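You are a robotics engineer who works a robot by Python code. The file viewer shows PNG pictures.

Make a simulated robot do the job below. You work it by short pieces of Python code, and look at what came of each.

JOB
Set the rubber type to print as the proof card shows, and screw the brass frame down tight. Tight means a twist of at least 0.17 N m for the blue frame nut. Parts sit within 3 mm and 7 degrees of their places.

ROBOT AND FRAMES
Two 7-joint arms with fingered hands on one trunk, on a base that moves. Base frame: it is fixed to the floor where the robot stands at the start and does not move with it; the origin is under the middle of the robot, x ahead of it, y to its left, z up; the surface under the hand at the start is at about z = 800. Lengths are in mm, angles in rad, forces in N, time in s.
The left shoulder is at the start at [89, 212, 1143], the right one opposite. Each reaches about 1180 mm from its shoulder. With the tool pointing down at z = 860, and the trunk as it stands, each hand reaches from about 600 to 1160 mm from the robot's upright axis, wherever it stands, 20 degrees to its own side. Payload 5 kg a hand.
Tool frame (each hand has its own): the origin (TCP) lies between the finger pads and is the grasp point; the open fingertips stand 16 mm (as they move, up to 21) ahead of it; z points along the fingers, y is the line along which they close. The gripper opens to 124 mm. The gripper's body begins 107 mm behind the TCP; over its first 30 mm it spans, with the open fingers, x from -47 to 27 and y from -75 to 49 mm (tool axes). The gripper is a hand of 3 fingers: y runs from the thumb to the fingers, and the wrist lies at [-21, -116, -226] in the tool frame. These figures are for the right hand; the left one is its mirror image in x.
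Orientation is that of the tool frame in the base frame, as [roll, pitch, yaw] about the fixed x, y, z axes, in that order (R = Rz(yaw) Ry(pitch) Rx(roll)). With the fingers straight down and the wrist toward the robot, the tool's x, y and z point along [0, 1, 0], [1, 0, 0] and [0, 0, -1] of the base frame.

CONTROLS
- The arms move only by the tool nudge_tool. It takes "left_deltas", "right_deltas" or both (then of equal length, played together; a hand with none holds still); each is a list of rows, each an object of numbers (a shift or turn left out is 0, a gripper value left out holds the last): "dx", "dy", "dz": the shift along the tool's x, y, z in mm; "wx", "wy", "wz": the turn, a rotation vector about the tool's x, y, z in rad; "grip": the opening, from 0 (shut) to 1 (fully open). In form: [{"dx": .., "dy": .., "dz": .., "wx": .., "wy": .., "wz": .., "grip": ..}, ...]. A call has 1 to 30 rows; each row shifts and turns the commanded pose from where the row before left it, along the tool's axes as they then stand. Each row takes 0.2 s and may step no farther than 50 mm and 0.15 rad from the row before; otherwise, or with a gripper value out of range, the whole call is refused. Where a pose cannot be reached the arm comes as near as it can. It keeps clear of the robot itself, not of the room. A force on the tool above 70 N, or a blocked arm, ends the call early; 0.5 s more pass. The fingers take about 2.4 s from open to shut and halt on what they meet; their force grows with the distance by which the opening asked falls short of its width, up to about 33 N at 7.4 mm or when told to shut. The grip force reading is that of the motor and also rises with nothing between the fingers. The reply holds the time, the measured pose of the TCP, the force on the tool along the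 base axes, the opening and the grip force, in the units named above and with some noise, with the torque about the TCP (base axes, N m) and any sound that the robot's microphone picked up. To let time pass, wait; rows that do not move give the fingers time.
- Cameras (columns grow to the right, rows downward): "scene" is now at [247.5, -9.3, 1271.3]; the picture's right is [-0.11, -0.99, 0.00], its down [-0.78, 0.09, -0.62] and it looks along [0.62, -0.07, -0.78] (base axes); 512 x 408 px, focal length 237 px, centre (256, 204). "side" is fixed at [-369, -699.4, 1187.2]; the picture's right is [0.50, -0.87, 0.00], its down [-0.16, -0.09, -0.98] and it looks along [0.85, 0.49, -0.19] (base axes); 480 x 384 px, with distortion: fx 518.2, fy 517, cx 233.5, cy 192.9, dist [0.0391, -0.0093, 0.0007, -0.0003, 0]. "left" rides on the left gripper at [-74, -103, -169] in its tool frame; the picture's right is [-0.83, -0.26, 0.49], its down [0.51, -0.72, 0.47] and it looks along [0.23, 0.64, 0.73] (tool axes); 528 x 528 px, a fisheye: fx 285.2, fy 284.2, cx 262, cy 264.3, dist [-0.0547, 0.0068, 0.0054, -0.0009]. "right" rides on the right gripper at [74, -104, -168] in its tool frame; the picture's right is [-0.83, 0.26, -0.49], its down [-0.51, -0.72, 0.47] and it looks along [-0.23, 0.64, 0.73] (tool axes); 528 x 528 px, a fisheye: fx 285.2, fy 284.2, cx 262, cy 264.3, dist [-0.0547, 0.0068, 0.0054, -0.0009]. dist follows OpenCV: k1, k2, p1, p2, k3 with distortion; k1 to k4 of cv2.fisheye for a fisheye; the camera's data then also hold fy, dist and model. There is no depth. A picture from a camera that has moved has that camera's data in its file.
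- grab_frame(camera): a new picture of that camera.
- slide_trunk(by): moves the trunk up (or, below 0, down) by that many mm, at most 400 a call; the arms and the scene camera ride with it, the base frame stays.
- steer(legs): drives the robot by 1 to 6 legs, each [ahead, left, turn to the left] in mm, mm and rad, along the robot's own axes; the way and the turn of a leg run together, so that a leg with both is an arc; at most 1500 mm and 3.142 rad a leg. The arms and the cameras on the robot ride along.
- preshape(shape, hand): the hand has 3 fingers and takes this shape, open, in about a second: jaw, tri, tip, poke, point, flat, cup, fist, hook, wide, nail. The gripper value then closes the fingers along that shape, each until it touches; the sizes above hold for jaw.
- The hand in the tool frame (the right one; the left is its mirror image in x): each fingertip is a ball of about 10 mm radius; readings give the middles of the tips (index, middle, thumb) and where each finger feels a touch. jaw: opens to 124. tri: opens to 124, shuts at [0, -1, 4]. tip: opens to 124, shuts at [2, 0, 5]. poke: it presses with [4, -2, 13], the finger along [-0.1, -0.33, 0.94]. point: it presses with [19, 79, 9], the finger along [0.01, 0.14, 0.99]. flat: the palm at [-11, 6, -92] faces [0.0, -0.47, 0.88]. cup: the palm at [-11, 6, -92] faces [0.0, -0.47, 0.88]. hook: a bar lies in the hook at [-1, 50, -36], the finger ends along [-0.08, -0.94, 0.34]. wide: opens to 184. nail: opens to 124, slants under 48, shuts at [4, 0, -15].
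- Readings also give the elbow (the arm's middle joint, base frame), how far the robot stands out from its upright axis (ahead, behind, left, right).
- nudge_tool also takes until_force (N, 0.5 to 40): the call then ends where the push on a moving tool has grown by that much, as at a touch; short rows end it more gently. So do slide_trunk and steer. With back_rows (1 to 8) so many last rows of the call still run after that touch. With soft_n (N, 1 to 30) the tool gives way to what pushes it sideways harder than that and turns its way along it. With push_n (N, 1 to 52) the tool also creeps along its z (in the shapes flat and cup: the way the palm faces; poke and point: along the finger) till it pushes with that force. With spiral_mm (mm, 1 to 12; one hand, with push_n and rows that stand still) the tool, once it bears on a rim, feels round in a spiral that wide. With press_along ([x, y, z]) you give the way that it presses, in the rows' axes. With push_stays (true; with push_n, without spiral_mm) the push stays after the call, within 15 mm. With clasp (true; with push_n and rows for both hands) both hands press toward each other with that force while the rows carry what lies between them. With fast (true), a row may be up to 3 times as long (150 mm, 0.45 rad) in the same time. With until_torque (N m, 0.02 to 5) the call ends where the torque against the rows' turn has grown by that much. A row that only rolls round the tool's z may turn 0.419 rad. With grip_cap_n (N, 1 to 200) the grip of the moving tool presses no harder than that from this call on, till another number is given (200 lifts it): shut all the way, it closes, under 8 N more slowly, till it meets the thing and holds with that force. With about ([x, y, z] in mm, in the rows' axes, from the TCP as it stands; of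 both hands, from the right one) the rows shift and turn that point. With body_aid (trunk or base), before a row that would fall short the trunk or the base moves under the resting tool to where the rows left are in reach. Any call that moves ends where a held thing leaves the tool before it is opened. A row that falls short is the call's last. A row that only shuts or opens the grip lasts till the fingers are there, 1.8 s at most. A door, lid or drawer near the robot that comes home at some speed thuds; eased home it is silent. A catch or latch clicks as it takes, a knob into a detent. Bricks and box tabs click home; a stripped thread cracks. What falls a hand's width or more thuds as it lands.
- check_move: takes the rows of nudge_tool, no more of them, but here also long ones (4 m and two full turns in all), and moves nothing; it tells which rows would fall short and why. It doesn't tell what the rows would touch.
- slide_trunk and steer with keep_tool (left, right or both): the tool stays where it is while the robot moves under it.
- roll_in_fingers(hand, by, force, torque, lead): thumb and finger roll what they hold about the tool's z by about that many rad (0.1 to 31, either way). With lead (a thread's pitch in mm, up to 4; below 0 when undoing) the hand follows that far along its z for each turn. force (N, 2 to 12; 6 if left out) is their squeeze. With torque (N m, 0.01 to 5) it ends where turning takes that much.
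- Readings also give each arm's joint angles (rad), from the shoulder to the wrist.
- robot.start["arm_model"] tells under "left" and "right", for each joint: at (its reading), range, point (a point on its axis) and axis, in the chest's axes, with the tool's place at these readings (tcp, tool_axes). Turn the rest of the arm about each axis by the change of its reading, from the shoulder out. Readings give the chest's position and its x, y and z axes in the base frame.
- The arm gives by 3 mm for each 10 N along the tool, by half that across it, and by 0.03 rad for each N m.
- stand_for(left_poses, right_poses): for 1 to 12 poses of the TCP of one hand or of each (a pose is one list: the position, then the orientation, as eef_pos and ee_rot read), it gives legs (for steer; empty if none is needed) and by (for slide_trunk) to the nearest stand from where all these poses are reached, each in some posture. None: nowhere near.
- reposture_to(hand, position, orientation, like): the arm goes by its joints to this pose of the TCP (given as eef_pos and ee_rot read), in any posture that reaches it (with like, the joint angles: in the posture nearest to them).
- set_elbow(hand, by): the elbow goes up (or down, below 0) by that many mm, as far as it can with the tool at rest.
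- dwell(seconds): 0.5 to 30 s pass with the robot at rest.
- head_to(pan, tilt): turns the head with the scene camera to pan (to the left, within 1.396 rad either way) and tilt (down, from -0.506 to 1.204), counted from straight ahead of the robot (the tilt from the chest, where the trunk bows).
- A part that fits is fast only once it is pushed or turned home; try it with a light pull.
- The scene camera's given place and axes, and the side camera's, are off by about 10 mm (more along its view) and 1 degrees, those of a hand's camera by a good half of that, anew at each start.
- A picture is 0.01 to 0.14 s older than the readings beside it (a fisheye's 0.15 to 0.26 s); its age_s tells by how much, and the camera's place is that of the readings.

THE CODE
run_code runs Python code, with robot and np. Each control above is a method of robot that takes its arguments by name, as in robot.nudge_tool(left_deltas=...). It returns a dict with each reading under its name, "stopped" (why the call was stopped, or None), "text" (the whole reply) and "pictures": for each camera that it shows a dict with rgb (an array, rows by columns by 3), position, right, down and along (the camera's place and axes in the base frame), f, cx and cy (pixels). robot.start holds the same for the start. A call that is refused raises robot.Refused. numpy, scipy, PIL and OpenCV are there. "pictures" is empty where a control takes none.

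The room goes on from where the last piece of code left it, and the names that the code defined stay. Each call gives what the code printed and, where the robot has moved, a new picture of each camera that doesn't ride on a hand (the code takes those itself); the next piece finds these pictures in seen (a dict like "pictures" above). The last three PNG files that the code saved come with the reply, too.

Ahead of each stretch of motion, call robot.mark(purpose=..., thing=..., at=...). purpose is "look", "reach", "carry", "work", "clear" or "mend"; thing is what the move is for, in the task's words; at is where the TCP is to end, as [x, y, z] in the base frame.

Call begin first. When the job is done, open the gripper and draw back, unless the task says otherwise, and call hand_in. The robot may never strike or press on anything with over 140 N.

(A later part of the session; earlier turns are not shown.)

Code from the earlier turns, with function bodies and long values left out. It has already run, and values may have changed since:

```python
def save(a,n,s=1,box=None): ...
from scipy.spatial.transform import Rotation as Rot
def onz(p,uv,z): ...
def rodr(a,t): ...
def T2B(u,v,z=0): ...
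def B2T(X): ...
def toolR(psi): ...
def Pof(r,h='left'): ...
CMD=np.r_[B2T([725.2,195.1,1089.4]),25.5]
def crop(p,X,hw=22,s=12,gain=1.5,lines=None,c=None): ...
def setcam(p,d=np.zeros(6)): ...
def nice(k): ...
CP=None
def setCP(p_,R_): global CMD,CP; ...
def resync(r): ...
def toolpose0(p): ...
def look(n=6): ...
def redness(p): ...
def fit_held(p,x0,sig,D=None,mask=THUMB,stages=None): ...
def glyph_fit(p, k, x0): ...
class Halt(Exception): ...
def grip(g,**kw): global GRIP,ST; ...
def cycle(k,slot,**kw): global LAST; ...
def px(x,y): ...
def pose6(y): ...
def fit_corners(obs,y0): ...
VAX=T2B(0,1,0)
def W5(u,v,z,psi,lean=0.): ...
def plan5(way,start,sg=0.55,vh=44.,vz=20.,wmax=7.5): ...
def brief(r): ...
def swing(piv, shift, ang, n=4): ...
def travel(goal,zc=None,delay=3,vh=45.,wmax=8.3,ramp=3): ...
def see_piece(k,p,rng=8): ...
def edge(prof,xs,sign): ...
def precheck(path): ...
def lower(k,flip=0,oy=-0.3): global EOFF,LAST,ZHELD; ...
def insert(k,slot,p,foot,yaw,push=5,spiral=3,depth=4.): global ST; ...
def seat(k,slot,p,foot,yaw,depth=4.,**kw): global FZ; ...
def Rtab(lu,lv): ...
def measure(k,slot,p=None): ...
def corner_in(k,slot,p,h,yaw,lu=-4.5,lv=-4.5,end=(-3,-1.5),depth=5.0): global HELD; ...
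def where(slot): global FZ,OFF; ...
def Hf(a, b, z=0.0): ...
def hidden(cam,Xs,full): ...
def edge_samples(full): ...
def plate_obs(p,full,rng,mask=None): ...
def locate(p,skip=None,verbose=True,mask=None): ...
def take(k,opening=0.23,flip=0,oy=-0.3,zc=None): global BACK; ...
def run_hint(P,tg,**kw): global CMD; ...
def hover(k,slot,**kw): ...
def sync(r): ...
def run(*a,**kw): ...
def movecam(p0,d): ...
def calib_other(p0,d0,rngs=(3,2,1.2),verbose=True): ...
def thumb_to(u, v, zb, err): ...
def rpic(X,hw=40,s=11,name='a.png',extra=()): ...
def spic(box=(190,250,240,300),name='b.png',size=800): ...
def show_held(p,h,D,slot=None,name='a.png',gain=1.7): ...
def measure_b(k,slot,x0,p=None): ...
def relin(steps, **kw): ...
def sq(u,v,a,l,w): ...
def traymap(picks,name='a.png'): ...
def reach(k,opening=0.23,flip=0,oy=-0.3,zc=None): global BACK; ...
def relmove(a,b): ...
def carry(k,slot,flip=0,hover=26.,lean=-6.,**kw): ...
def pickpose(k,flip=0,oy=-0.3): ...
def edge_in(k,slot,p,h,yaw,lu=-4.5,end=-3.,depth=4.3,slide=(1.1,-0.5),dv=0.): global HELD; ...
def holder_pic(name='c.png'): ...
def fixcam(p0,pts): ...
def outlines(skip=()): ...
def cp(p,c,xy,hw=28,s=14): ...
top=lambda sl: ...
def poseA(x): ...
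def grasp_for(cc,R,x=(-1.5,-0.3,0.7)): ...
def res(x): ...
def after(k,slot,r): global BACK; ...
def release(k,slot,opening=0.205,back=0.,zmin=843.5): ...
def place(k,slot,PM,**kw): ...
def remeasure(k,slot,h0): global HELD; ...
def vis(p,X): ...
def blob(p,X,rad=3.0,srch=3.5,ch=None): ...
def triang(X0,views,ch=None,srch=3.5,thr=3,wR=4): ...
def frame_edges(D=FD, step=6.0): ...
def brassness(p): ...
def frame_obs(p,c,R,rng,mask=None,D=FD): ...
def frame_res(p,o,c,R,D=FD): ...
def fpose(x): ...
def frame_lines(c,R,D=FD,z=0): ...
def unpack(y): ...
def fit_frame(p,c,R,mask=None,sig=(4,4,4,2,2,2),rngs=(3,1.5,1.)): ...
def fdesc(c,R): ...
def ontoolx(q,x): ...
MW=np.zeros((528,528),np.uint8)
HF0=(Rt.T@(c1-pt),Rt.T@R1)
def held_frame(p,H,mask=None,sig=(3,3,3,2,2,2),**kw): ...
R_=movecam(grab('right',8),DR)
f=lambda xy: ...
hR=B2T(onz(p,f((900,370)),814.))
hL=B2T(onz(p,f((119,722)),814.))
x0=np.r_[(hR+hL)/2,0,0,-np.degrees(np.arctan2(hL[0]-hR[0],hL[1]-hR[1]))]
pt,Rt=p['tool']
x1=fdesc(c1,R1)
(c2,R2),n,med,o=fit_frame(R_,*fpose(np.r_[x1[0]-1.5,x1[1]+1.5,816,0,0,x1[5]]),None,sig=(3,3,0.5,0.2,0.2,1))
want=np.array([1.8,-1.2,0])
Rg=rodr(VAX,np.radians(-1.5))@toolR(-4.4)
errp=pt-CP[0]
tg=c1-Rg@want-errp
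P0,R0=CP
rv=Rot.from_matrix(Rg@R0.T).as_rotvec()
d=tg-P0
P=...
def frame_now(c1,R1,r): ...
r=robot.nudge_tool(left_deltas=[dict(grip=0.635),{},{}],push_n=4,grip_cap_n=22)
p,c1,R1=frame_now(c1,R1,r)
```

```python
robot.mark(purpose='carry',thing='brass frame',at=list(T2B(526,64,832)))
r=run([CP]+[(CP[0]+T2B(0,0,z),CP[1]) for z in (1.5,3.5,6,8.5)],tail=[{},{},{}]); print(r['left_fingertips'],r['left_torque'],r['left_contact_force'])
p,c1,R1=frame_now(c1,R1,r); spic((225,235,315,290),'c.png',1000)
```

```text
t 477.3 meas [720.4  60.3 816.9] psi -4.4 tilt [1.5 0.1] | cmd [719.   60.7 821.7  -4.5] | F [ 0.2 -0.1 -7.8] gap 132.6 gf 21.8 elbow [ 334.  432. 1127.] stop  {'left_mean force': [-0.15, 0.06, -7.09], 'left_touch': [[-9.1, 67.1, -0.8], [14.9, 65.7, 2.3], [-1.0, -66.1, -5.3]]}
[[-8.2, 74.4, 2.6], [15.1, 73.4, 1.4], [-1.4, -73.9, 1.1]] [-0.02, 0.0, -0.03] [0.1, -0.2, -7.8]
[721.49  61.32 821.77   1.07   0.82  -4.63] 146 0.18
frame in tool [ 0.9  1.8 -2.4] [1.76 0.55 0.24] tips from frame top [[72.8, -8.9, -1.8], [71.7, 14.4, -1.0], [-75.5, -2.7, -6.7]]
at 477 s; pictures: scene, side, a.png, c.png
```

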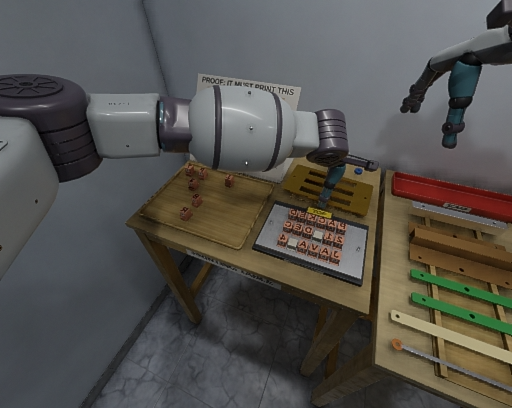

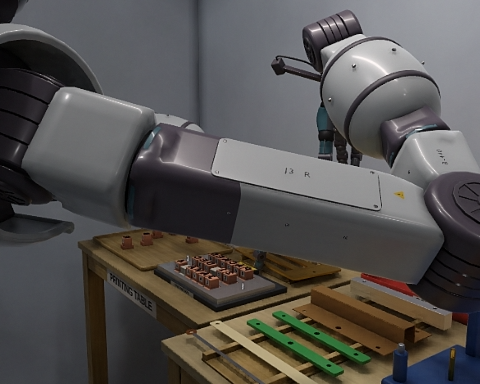

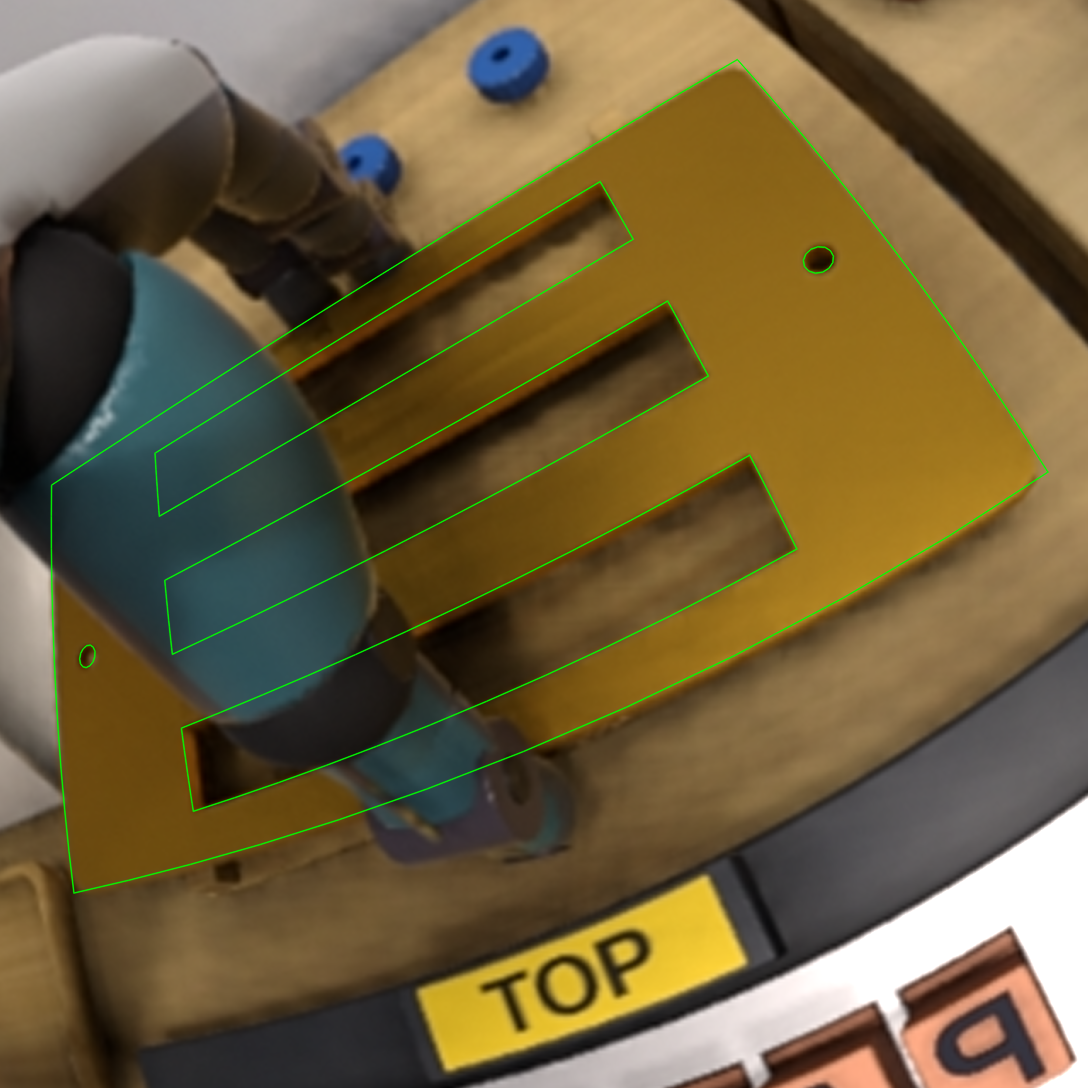

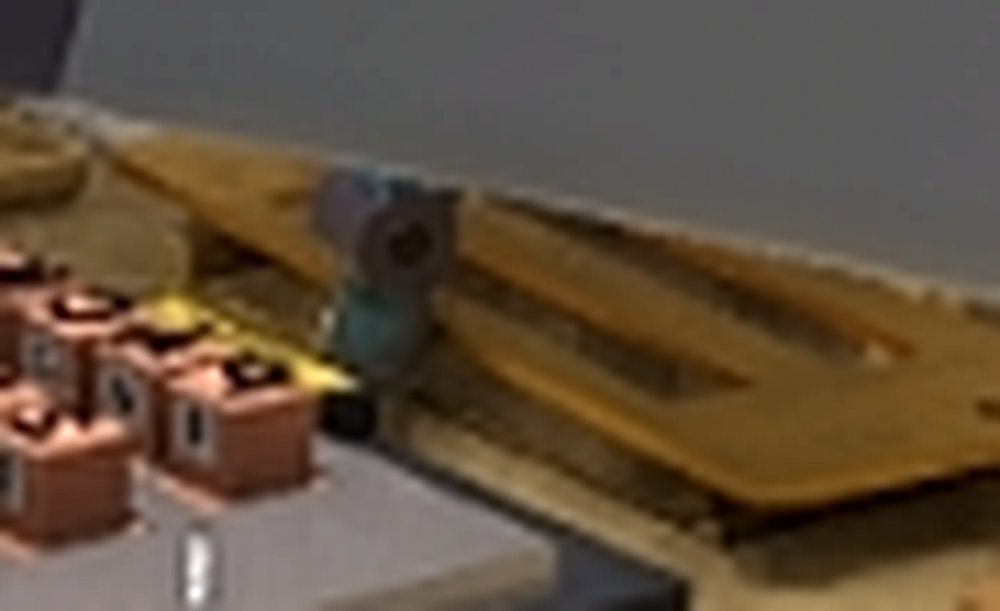

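```python
r=robot.dwell(seconds=1.5); ST=r; print(brief(r),r.get('left_touch'),r['left_fingertips'],r.get('left_mean force'))
p,c1,R1=frame_now(c1,R1,r)
```

```text
t 478.8 meas [720.1  59.4 816.8] psi -4.3 tilt [ 1.5 -0.1] | cmd [719.   60.7 821.7  -4.5] | F [ 0.5  0.  -6.3] gap 119.8 gf 16.3 elbow [ 334.  433. 1128.] stop  [[-8.3, 68.0, 2.1], [16.3, 67.9, 3.2], [-1.1, -64.1, -2.5]] [[-7.8, 74.7, 2.3], [15.8, 75.2, 3.1], [-1.5, -72.7, 2.4]] [-0.3, 0.08, -6.46]
[722.26  60.51 819.01   0.38   0.68  -4.14] 145 0.17
frame in tool [0.6 2.7 0.3] [ 1.62 -0.08 -0.22] tips from frame top [[72.0, -8.7, 0.9], [72.6, 14.9, 0.1], [-75.2, -1.9, -5.1]]
at 479 s; pictures: scene, side, a.png
```

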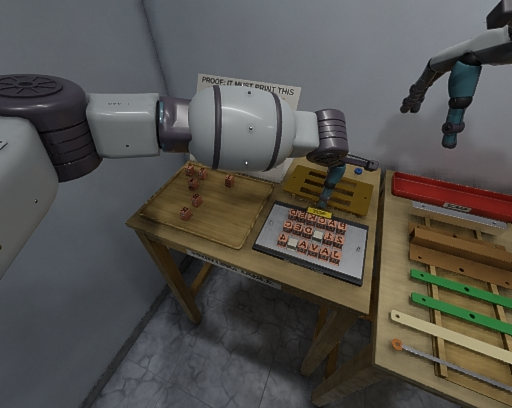

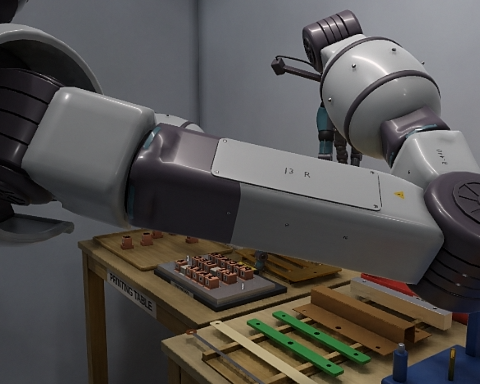

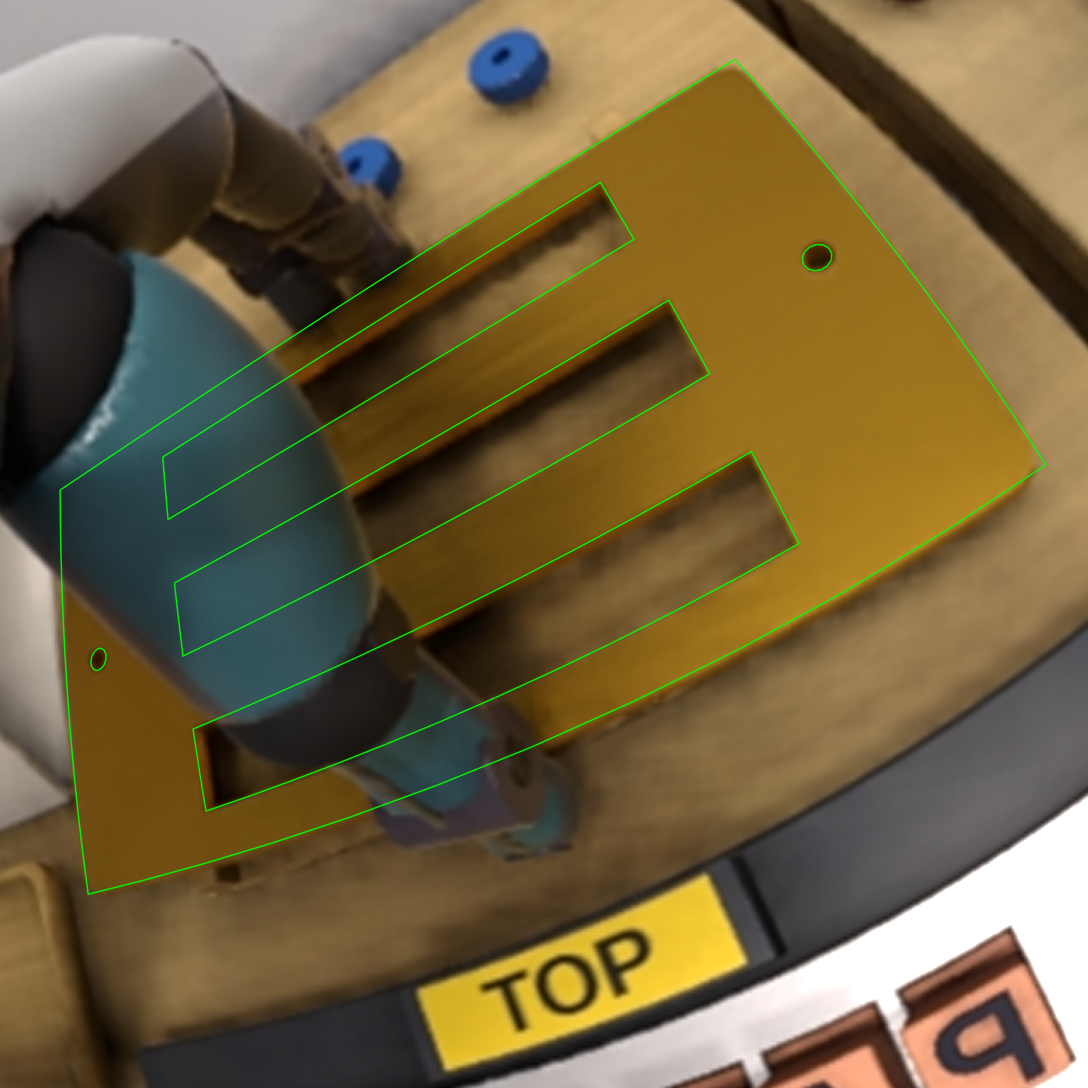

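```python
robot.mark(purpose='mend',thing='brass frame',at=list(T2B(720,61,812)))
r=run([CP]+[(CP[0]+T2B(0,0,z),CP[1]) for z in (-2.5,-5.5)],tail=[dict(grip=0.75)])
r=run([CP]+[(CP[0]+T2B(1.2*s,0,z),CP[1]) for s,z in ((0.5,-2),(1,-4),(1,-6),(1,-8),(1,-10))],until_force=3); print(r['left_fingertips'])
p,c1,R1=frame_now(*fpose([721.5,61,816.5,0,0,-4.2]),r)
```

```text
t 480.7 meas [718.3  61.5 814.3] psi -4.3 tilt [1.5 0.1] | cmd [719.   60.7 816.2  -4.5] | F [ 0.5 -0.1 -0.8] gap 144.1 gf 0.1 elbow [ 332.  432. 1124.] stop  {}
t 482.2 meas [720.7  60.6 811.7] psi -4.3 tilt [1.5 0.1] | cmd [720.2  60.7 811.7  -4.4] | F [0.7 0.2 2.1] gap 138.0 gf 0.0 elbow [ 333.  432. 1123.] stop stopped in row 5 (left hand): the force on the tool changed by as much as w {'left_touch': [None, [14.2, 74.7, 8.7], [0.4, -80.2, 8.4]]}
[[-8.5, 77.5, -0.3], [16.3, 79.4, 0.1], [-0.6, -79.2, -0.7]]
[722.41  61.76 817.25   0.34  -0.17  -4.08] 143 0.2
frame in tool [ 1.3  2.  -5.5] [ 0.7  -0.1  -0.21] tips from frame top [[75.5, -10.1, -3.4], [77.6, 14.7, -3.8], [-81.1, -1.6, -6.7]]
at 482 s; pictures: scene, side, a.png
```

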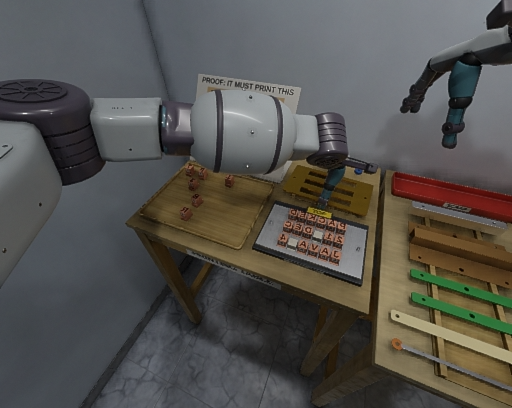

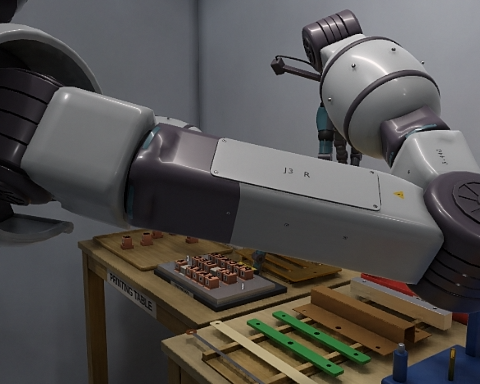

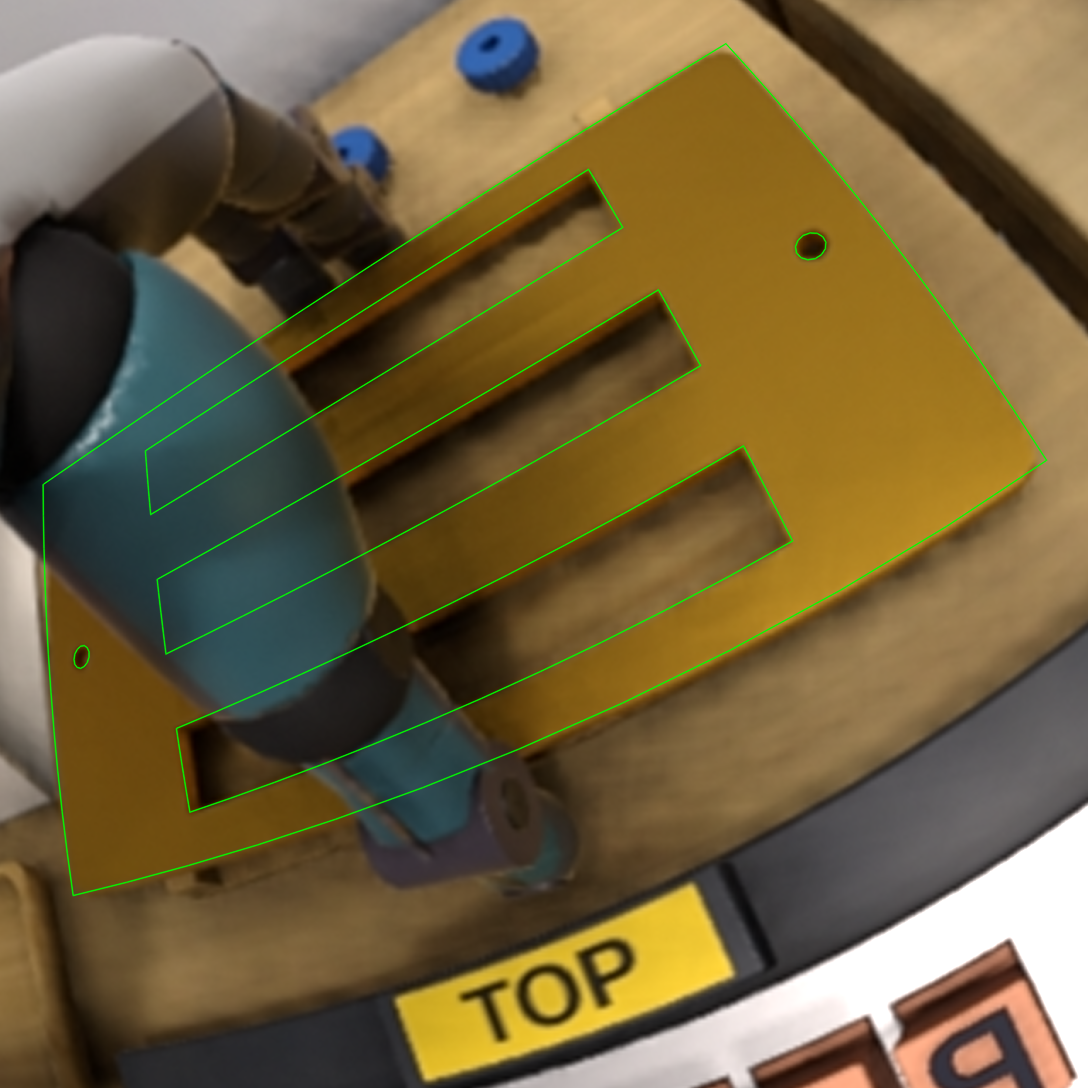

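```python
import inspect
p,c1,R1=frame_now(c1,R1,ST)
print(ST['text'])
holder_pic('c.png')
save(np.clip(p['f32']*1.5,0,255).astype(np.uint8),'b.png',1.7)
```

```text
[722.4   61.77 817.27   0.33  -0.17  -4.08] 143 0.21
frame in tool [ 1.3  2.  -5.5] [ 0.7  -0.11 -0.2 ] tips from frame top [[75.6, -10.1, -3.4], [77.6, 14.7, -3.8], [-81.1, -1.6, -6.8]]
t: 482.2
left_eef_pos: [676.6, -255.6, 811.7]
left_ee_rot: [3.115, -0.003, 1.051]
left_contact_force: [0.7, -0.1, 2.1]
left_torque: [0.0, 0.05, 0.01]
left_finger_gap: 138.0
left_finger_force: 0.0
left_shape: wide
left_fingertips: [[-8.5, 77.5, -0.3], [16.3, 79.4, 0.1], [-0.6, -79.2, -0.7]]
left_touch: [-, [14.2, 74.7, 8.7], [0.4, -80.2, 8.4]]
left_joint angles: [2.124, 0.185, -1.768, 1.613, 0.913, -1.014, 1.15]
left_elbow: [486.7, 246.0, 1123.1]
right_eef_pos: [606.0, -387.3, 1048.7]
right_ee_rot: [-3.139, -0.002, 1.571]
right_contact_force: [0.2, 0.5, 0.1]
right_torque: [-0.02, -0.02, 0.0]
right_finger_gap: 123.7
right_finger_force: 0.1
right_shape: jaw
right_fingertips: [[9.5, 71.7, 4.3], [-16.6, 72.2, 5.7], [0.5, -71.8, 2.1]]
right_joint angles: [1.525, 1.122, -0.48, 2.075, -2.016, 1.653, -2.482]
right_elbow: [210.8, -654.4, 1040.1]
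left joints allow a turn about the tool's z of: [2.967, -1.745]
trunk travel left (down, up): [-335.0, 229.0]
robot x, y, heading: [-76.6, -19.0, 0.003]
stands out: [854.0, 288.0, 340.0, 731.0]
chest position: [-6.8, -19.6, 1153.1]
chest axes: [[0.8357, 0.0001, -0.5492], [-0.0001, 1.0, -0.0001], [0.5492, 0.0001, 0.8357]]
head pan, tilt: [-0.049, 0.799]
stopped in row 5 (left hand): the force on the tool changed by as much as was asked; the commanded pose now lies on the row's line, as far along as the tool got
at 482 s; pictures: a.png, c.png, b.png
```

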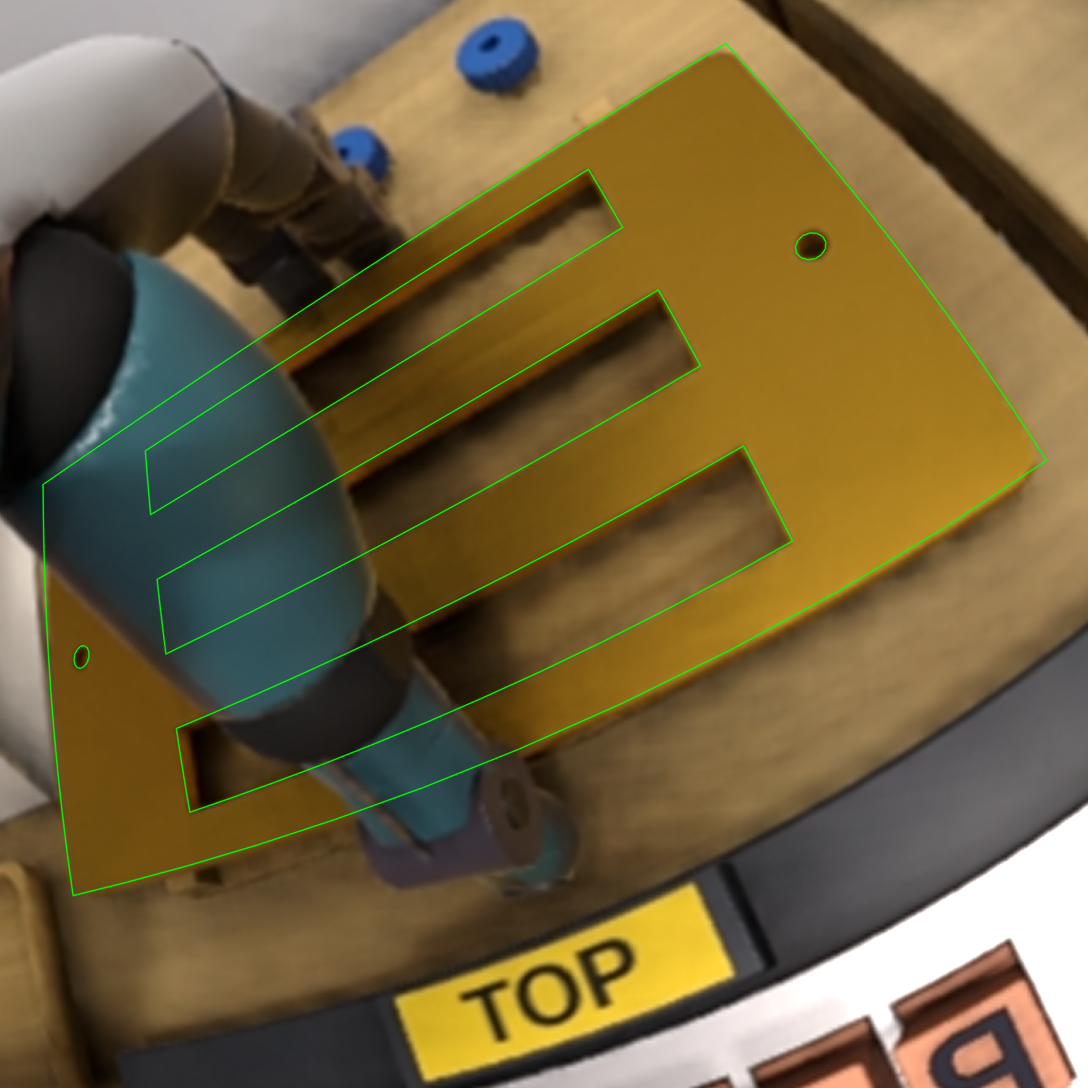

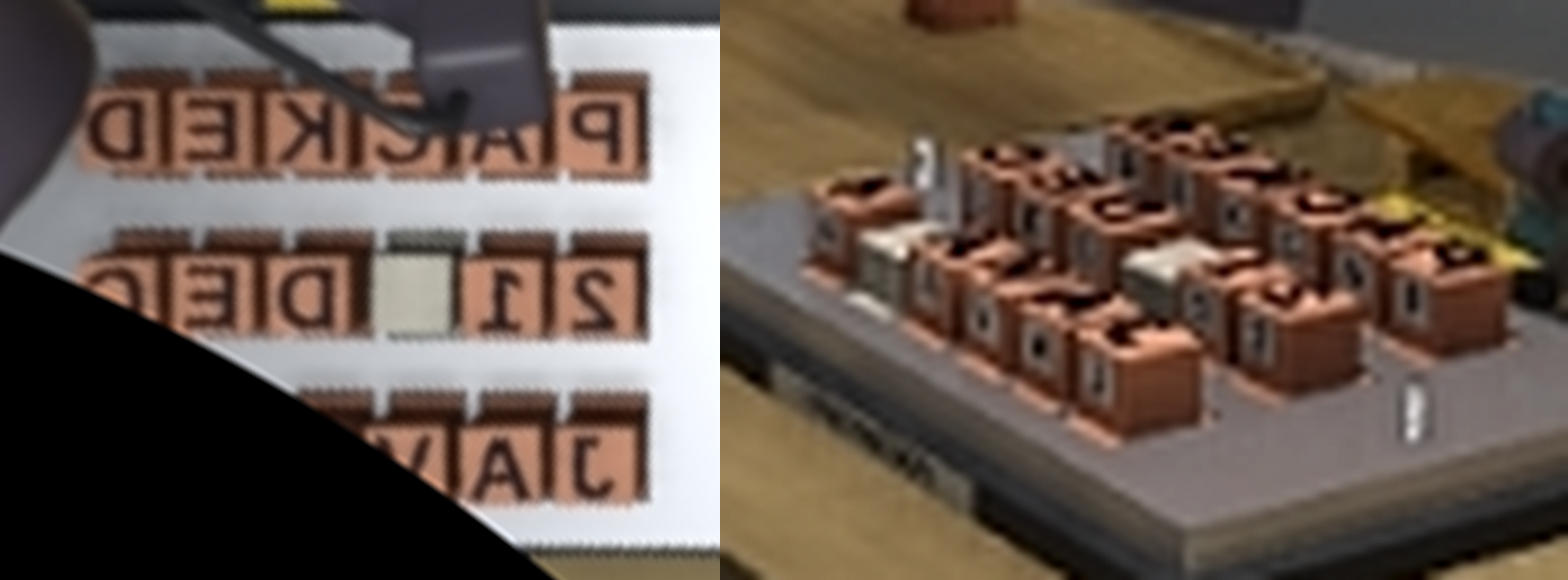

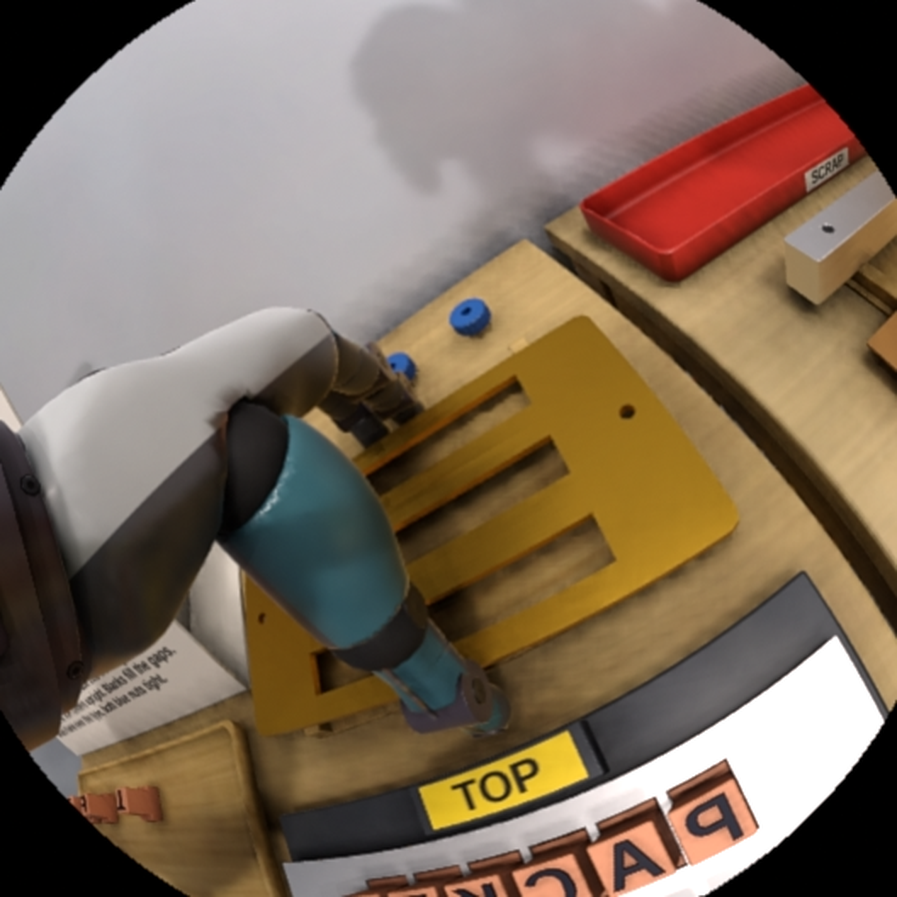

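```python
robot.mark(purpose='mend',thing='brass frame',at=Pof(ST).tolist())
r=robot.nudge_tool(left_deltas=[dict(grip=0.68),{},{}],push_n=3,grip_cap_n=13); ST=r; GRIP=0.68; resync(r)
print(brief(r)); print(r['left_fingertips'],r['left_touch'])
p,c1,R1=frame_now(c1,R1,r)
```

```text
t 483.5 meas [721.3  60.3 811.8] psi -4.3 tilt [1.6 0. ] | cmd [721.3  60.3 811.8  -4.3] | F [ 0.2 -0.1  3.3] gap 133.0 gf 12.9 elbow [ 334.  432. 1122.] stop 
[[-8.6, 74.4, 0.9], [15.6, 74.7, 1.8], [-0.2, -73.1, 0.5]] [[-8.9, 66.9, -3.0], [15.7, 72.0, 7.5], [-0.9, -67.8, -2.9]]
[722.89  61.58 815.26   0.15  -0.11  -4.14] 146 0.22
frame in tool [ 1.4  1.6 -3.4] [ 0.86 -0.28 -0.13] tips from frame top [[72.9, -10.2, -2.4], [73.3, 14.0, -3.2], [-74.6, -1.4, -5.9]]
at 484 s; pictures: scene, side, a.png
```

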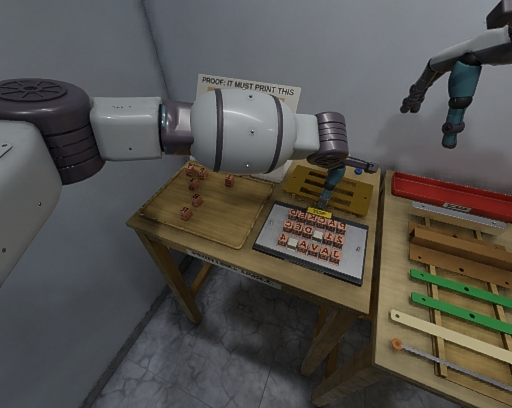

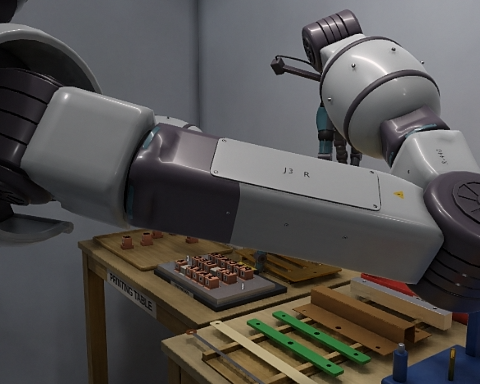

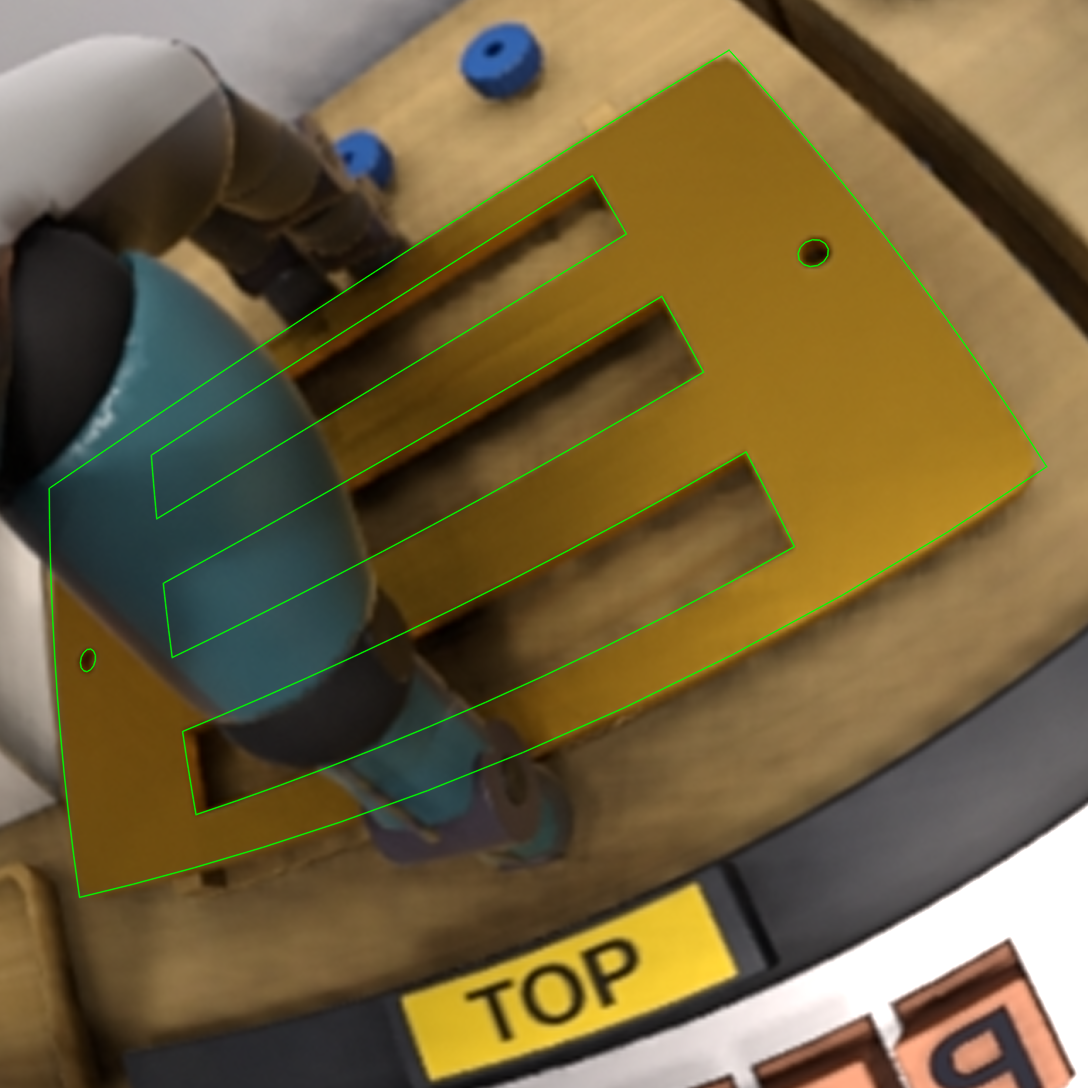

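```python
print(CMD,CP[0])
p0,R0=CP
robot.mark(purpose='carry',thing='brass frame',at=(p0+[0,0,9]).tolist())
r=run([CP,(p0+[0,0,2.],R0),(p0+[0,0,5.5],R0),(p0+[0,0,9.],R0)],None,tail=2)
print(r['left_fingertips'],r['left_touch'],r['left_torque'])
p,c1,R1=frame_now(c1+[0,0,5],R1,r)
```

```text
[721.3041294   60.30392122 811.8         -4.28705178] [ 677.  -256.1  811.8]
Traceback (most recent call last):
  File "code173", line 4, in <module>
    r=run([CP,(p0+[0,0,2.],R0),(p0+[0,0,5.5],R0),(p0+[0,0,9.],R0)],None,tail=2)
  File "code74", line 8, in run
    r=run0(*a,**kw); sync(r); return r
  File "code35", line 13, in run
    for t in tail:
             ^^^^
TypeError: 'int' object is not iterable
at 484 s; pictures: none, as the robot has not moved
```

```python
p0,R0=CP
robot.mark(purpose='carry',thing='brass frame',at=(p0+[0,0,9]).tolist())
r=run([CP,(p0+[0,0,2.],R0),(p0+[0,0,5.5],R0),(p0+[0,0,9.],R0)],None,tail=[{},{}])
print(r['left_fingertips'],r['left_touch'],r['left_torque'])
p,c1,R1=frame_now(c1+[0,0,5],R1,r)
```

```text
t 484.6 meas [721.3  60.8 816.3] psi -4.3 tilt [1.5 0.2] | cmd [721.3  60.3 820.8  -4.3] | F [-0.6 -0.1 -6.1] gap 132.3 gf 13.4 elbow [ 334.  436. 1126.] stop  {'left_mean force': [0.37, 0.05, -6.52], 'left_touch': [[-9.3, 67.8, 0.2], [15.9, 67.3, 2.6], [-1.2, -63.5, -5.2]]}
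[[-8.6, 74.4, 0.9], [15.6, 74.7, 1.8], [0.4, -72.7, 0.8]] [[-9.3, 67.8, 0.2], [15.9, 67.3, 2.6], [-1.2, -63.5, -5.2]] [-0.03, -0.01, -0.03]
[724.11  61.57 819.83   0.02   1.07  -4.24] 145 0.19
frame in tool [ 1.3  2.7 -1.2] [ 1.98 -0.47 -0.04] tips from frame top [[71.7, -9.9, 1.2], [72.0, 14.3, 0.4], [-75.3, -0.8, -5.5]]
at 485 s; pictures: scene, side, a.png
```

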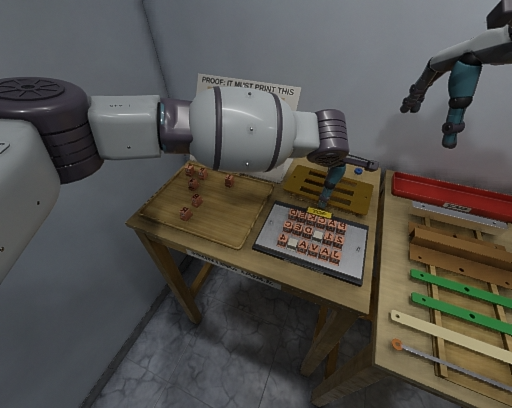

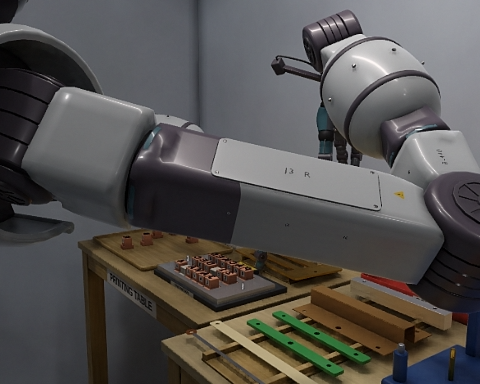

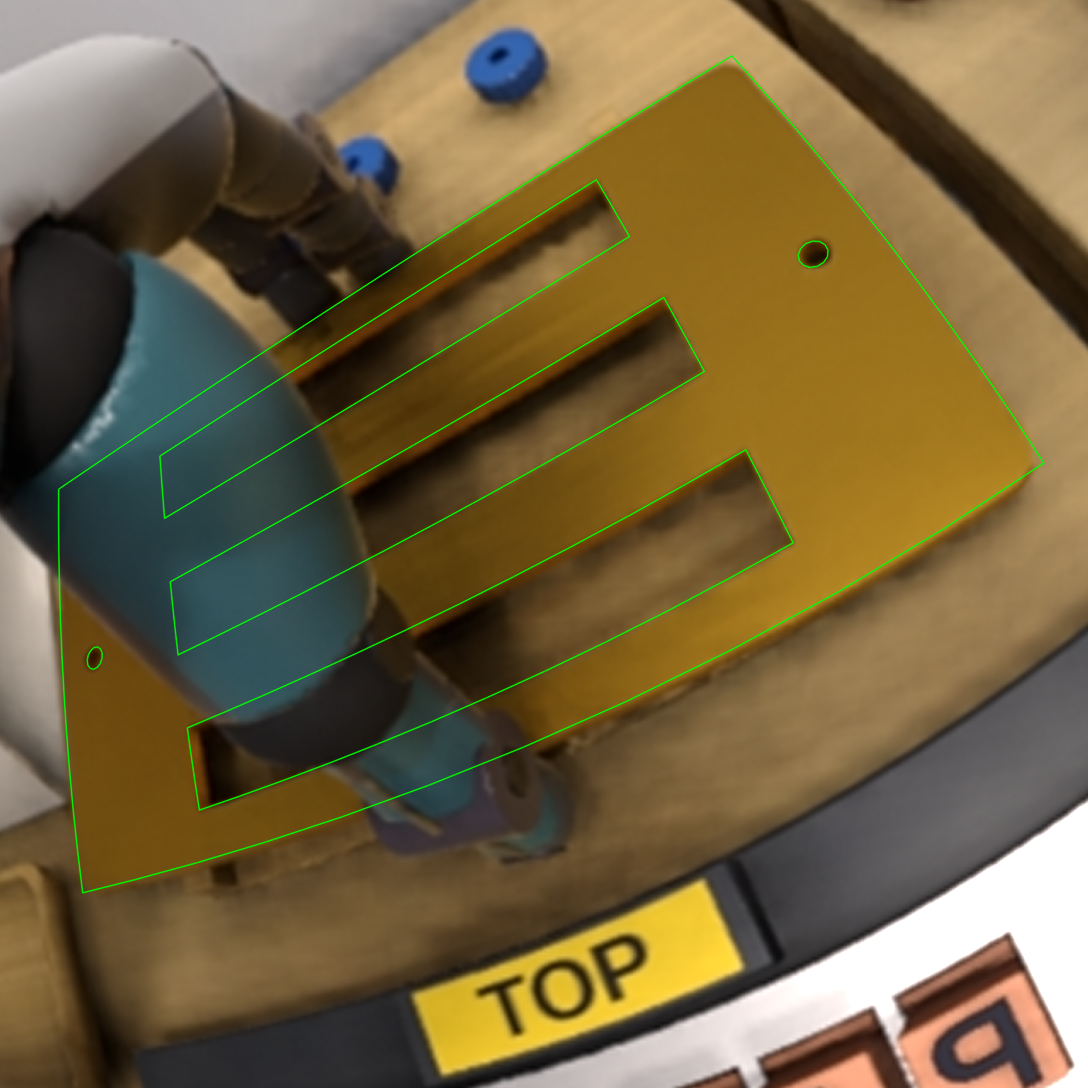

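```python
r=robot.dwell(seconds=1.0); ST=r
print(brief(r),r.get('left_mean force'))
print(r['left_fingertips'],r['left_touch'],r['left_torque'])
p,c1,R1=frame_now(c1,R1,r)
save(crop(p,None,45,12,2.2,None,c=(225,250)),'b.png')
```

```text
t 485.6 meas [720.2  60.2 819.7] psi -4.3 tilt [1.7 0.1] | cmd [721.3  60.3 820.8  -4.3] | F [ 3.  -1.1 -0.5] gap 132.6 gf 13.4 elbow [ 333.  430. 1124.] stop  [0.44, -0.52, -4.6]
[[-8.9, 74.1, 2.4], [15.6, 74.3, 2.8], [-0.1, -73.8, 1.0]] [[-8.4, 66.8, 3.1], [15.3, 67.0, 2.7], [0.0, -65.1, 0.2]] [-0.01, 0.02, 0.04]
[722.76  61.51 817.96  -0.06   0.16  -4.16] 149 0.24
frame in tool [1.4 1.8 2.4] [ 1.12 -0.52 -0.15] tips from frame top [[72.2, -10.5, 2.2], [72.5, 14.0, 1.9], [-75.6, -1.3, -1.0]]
at 486 s; pictures: scene, side, a.png, b.png
```

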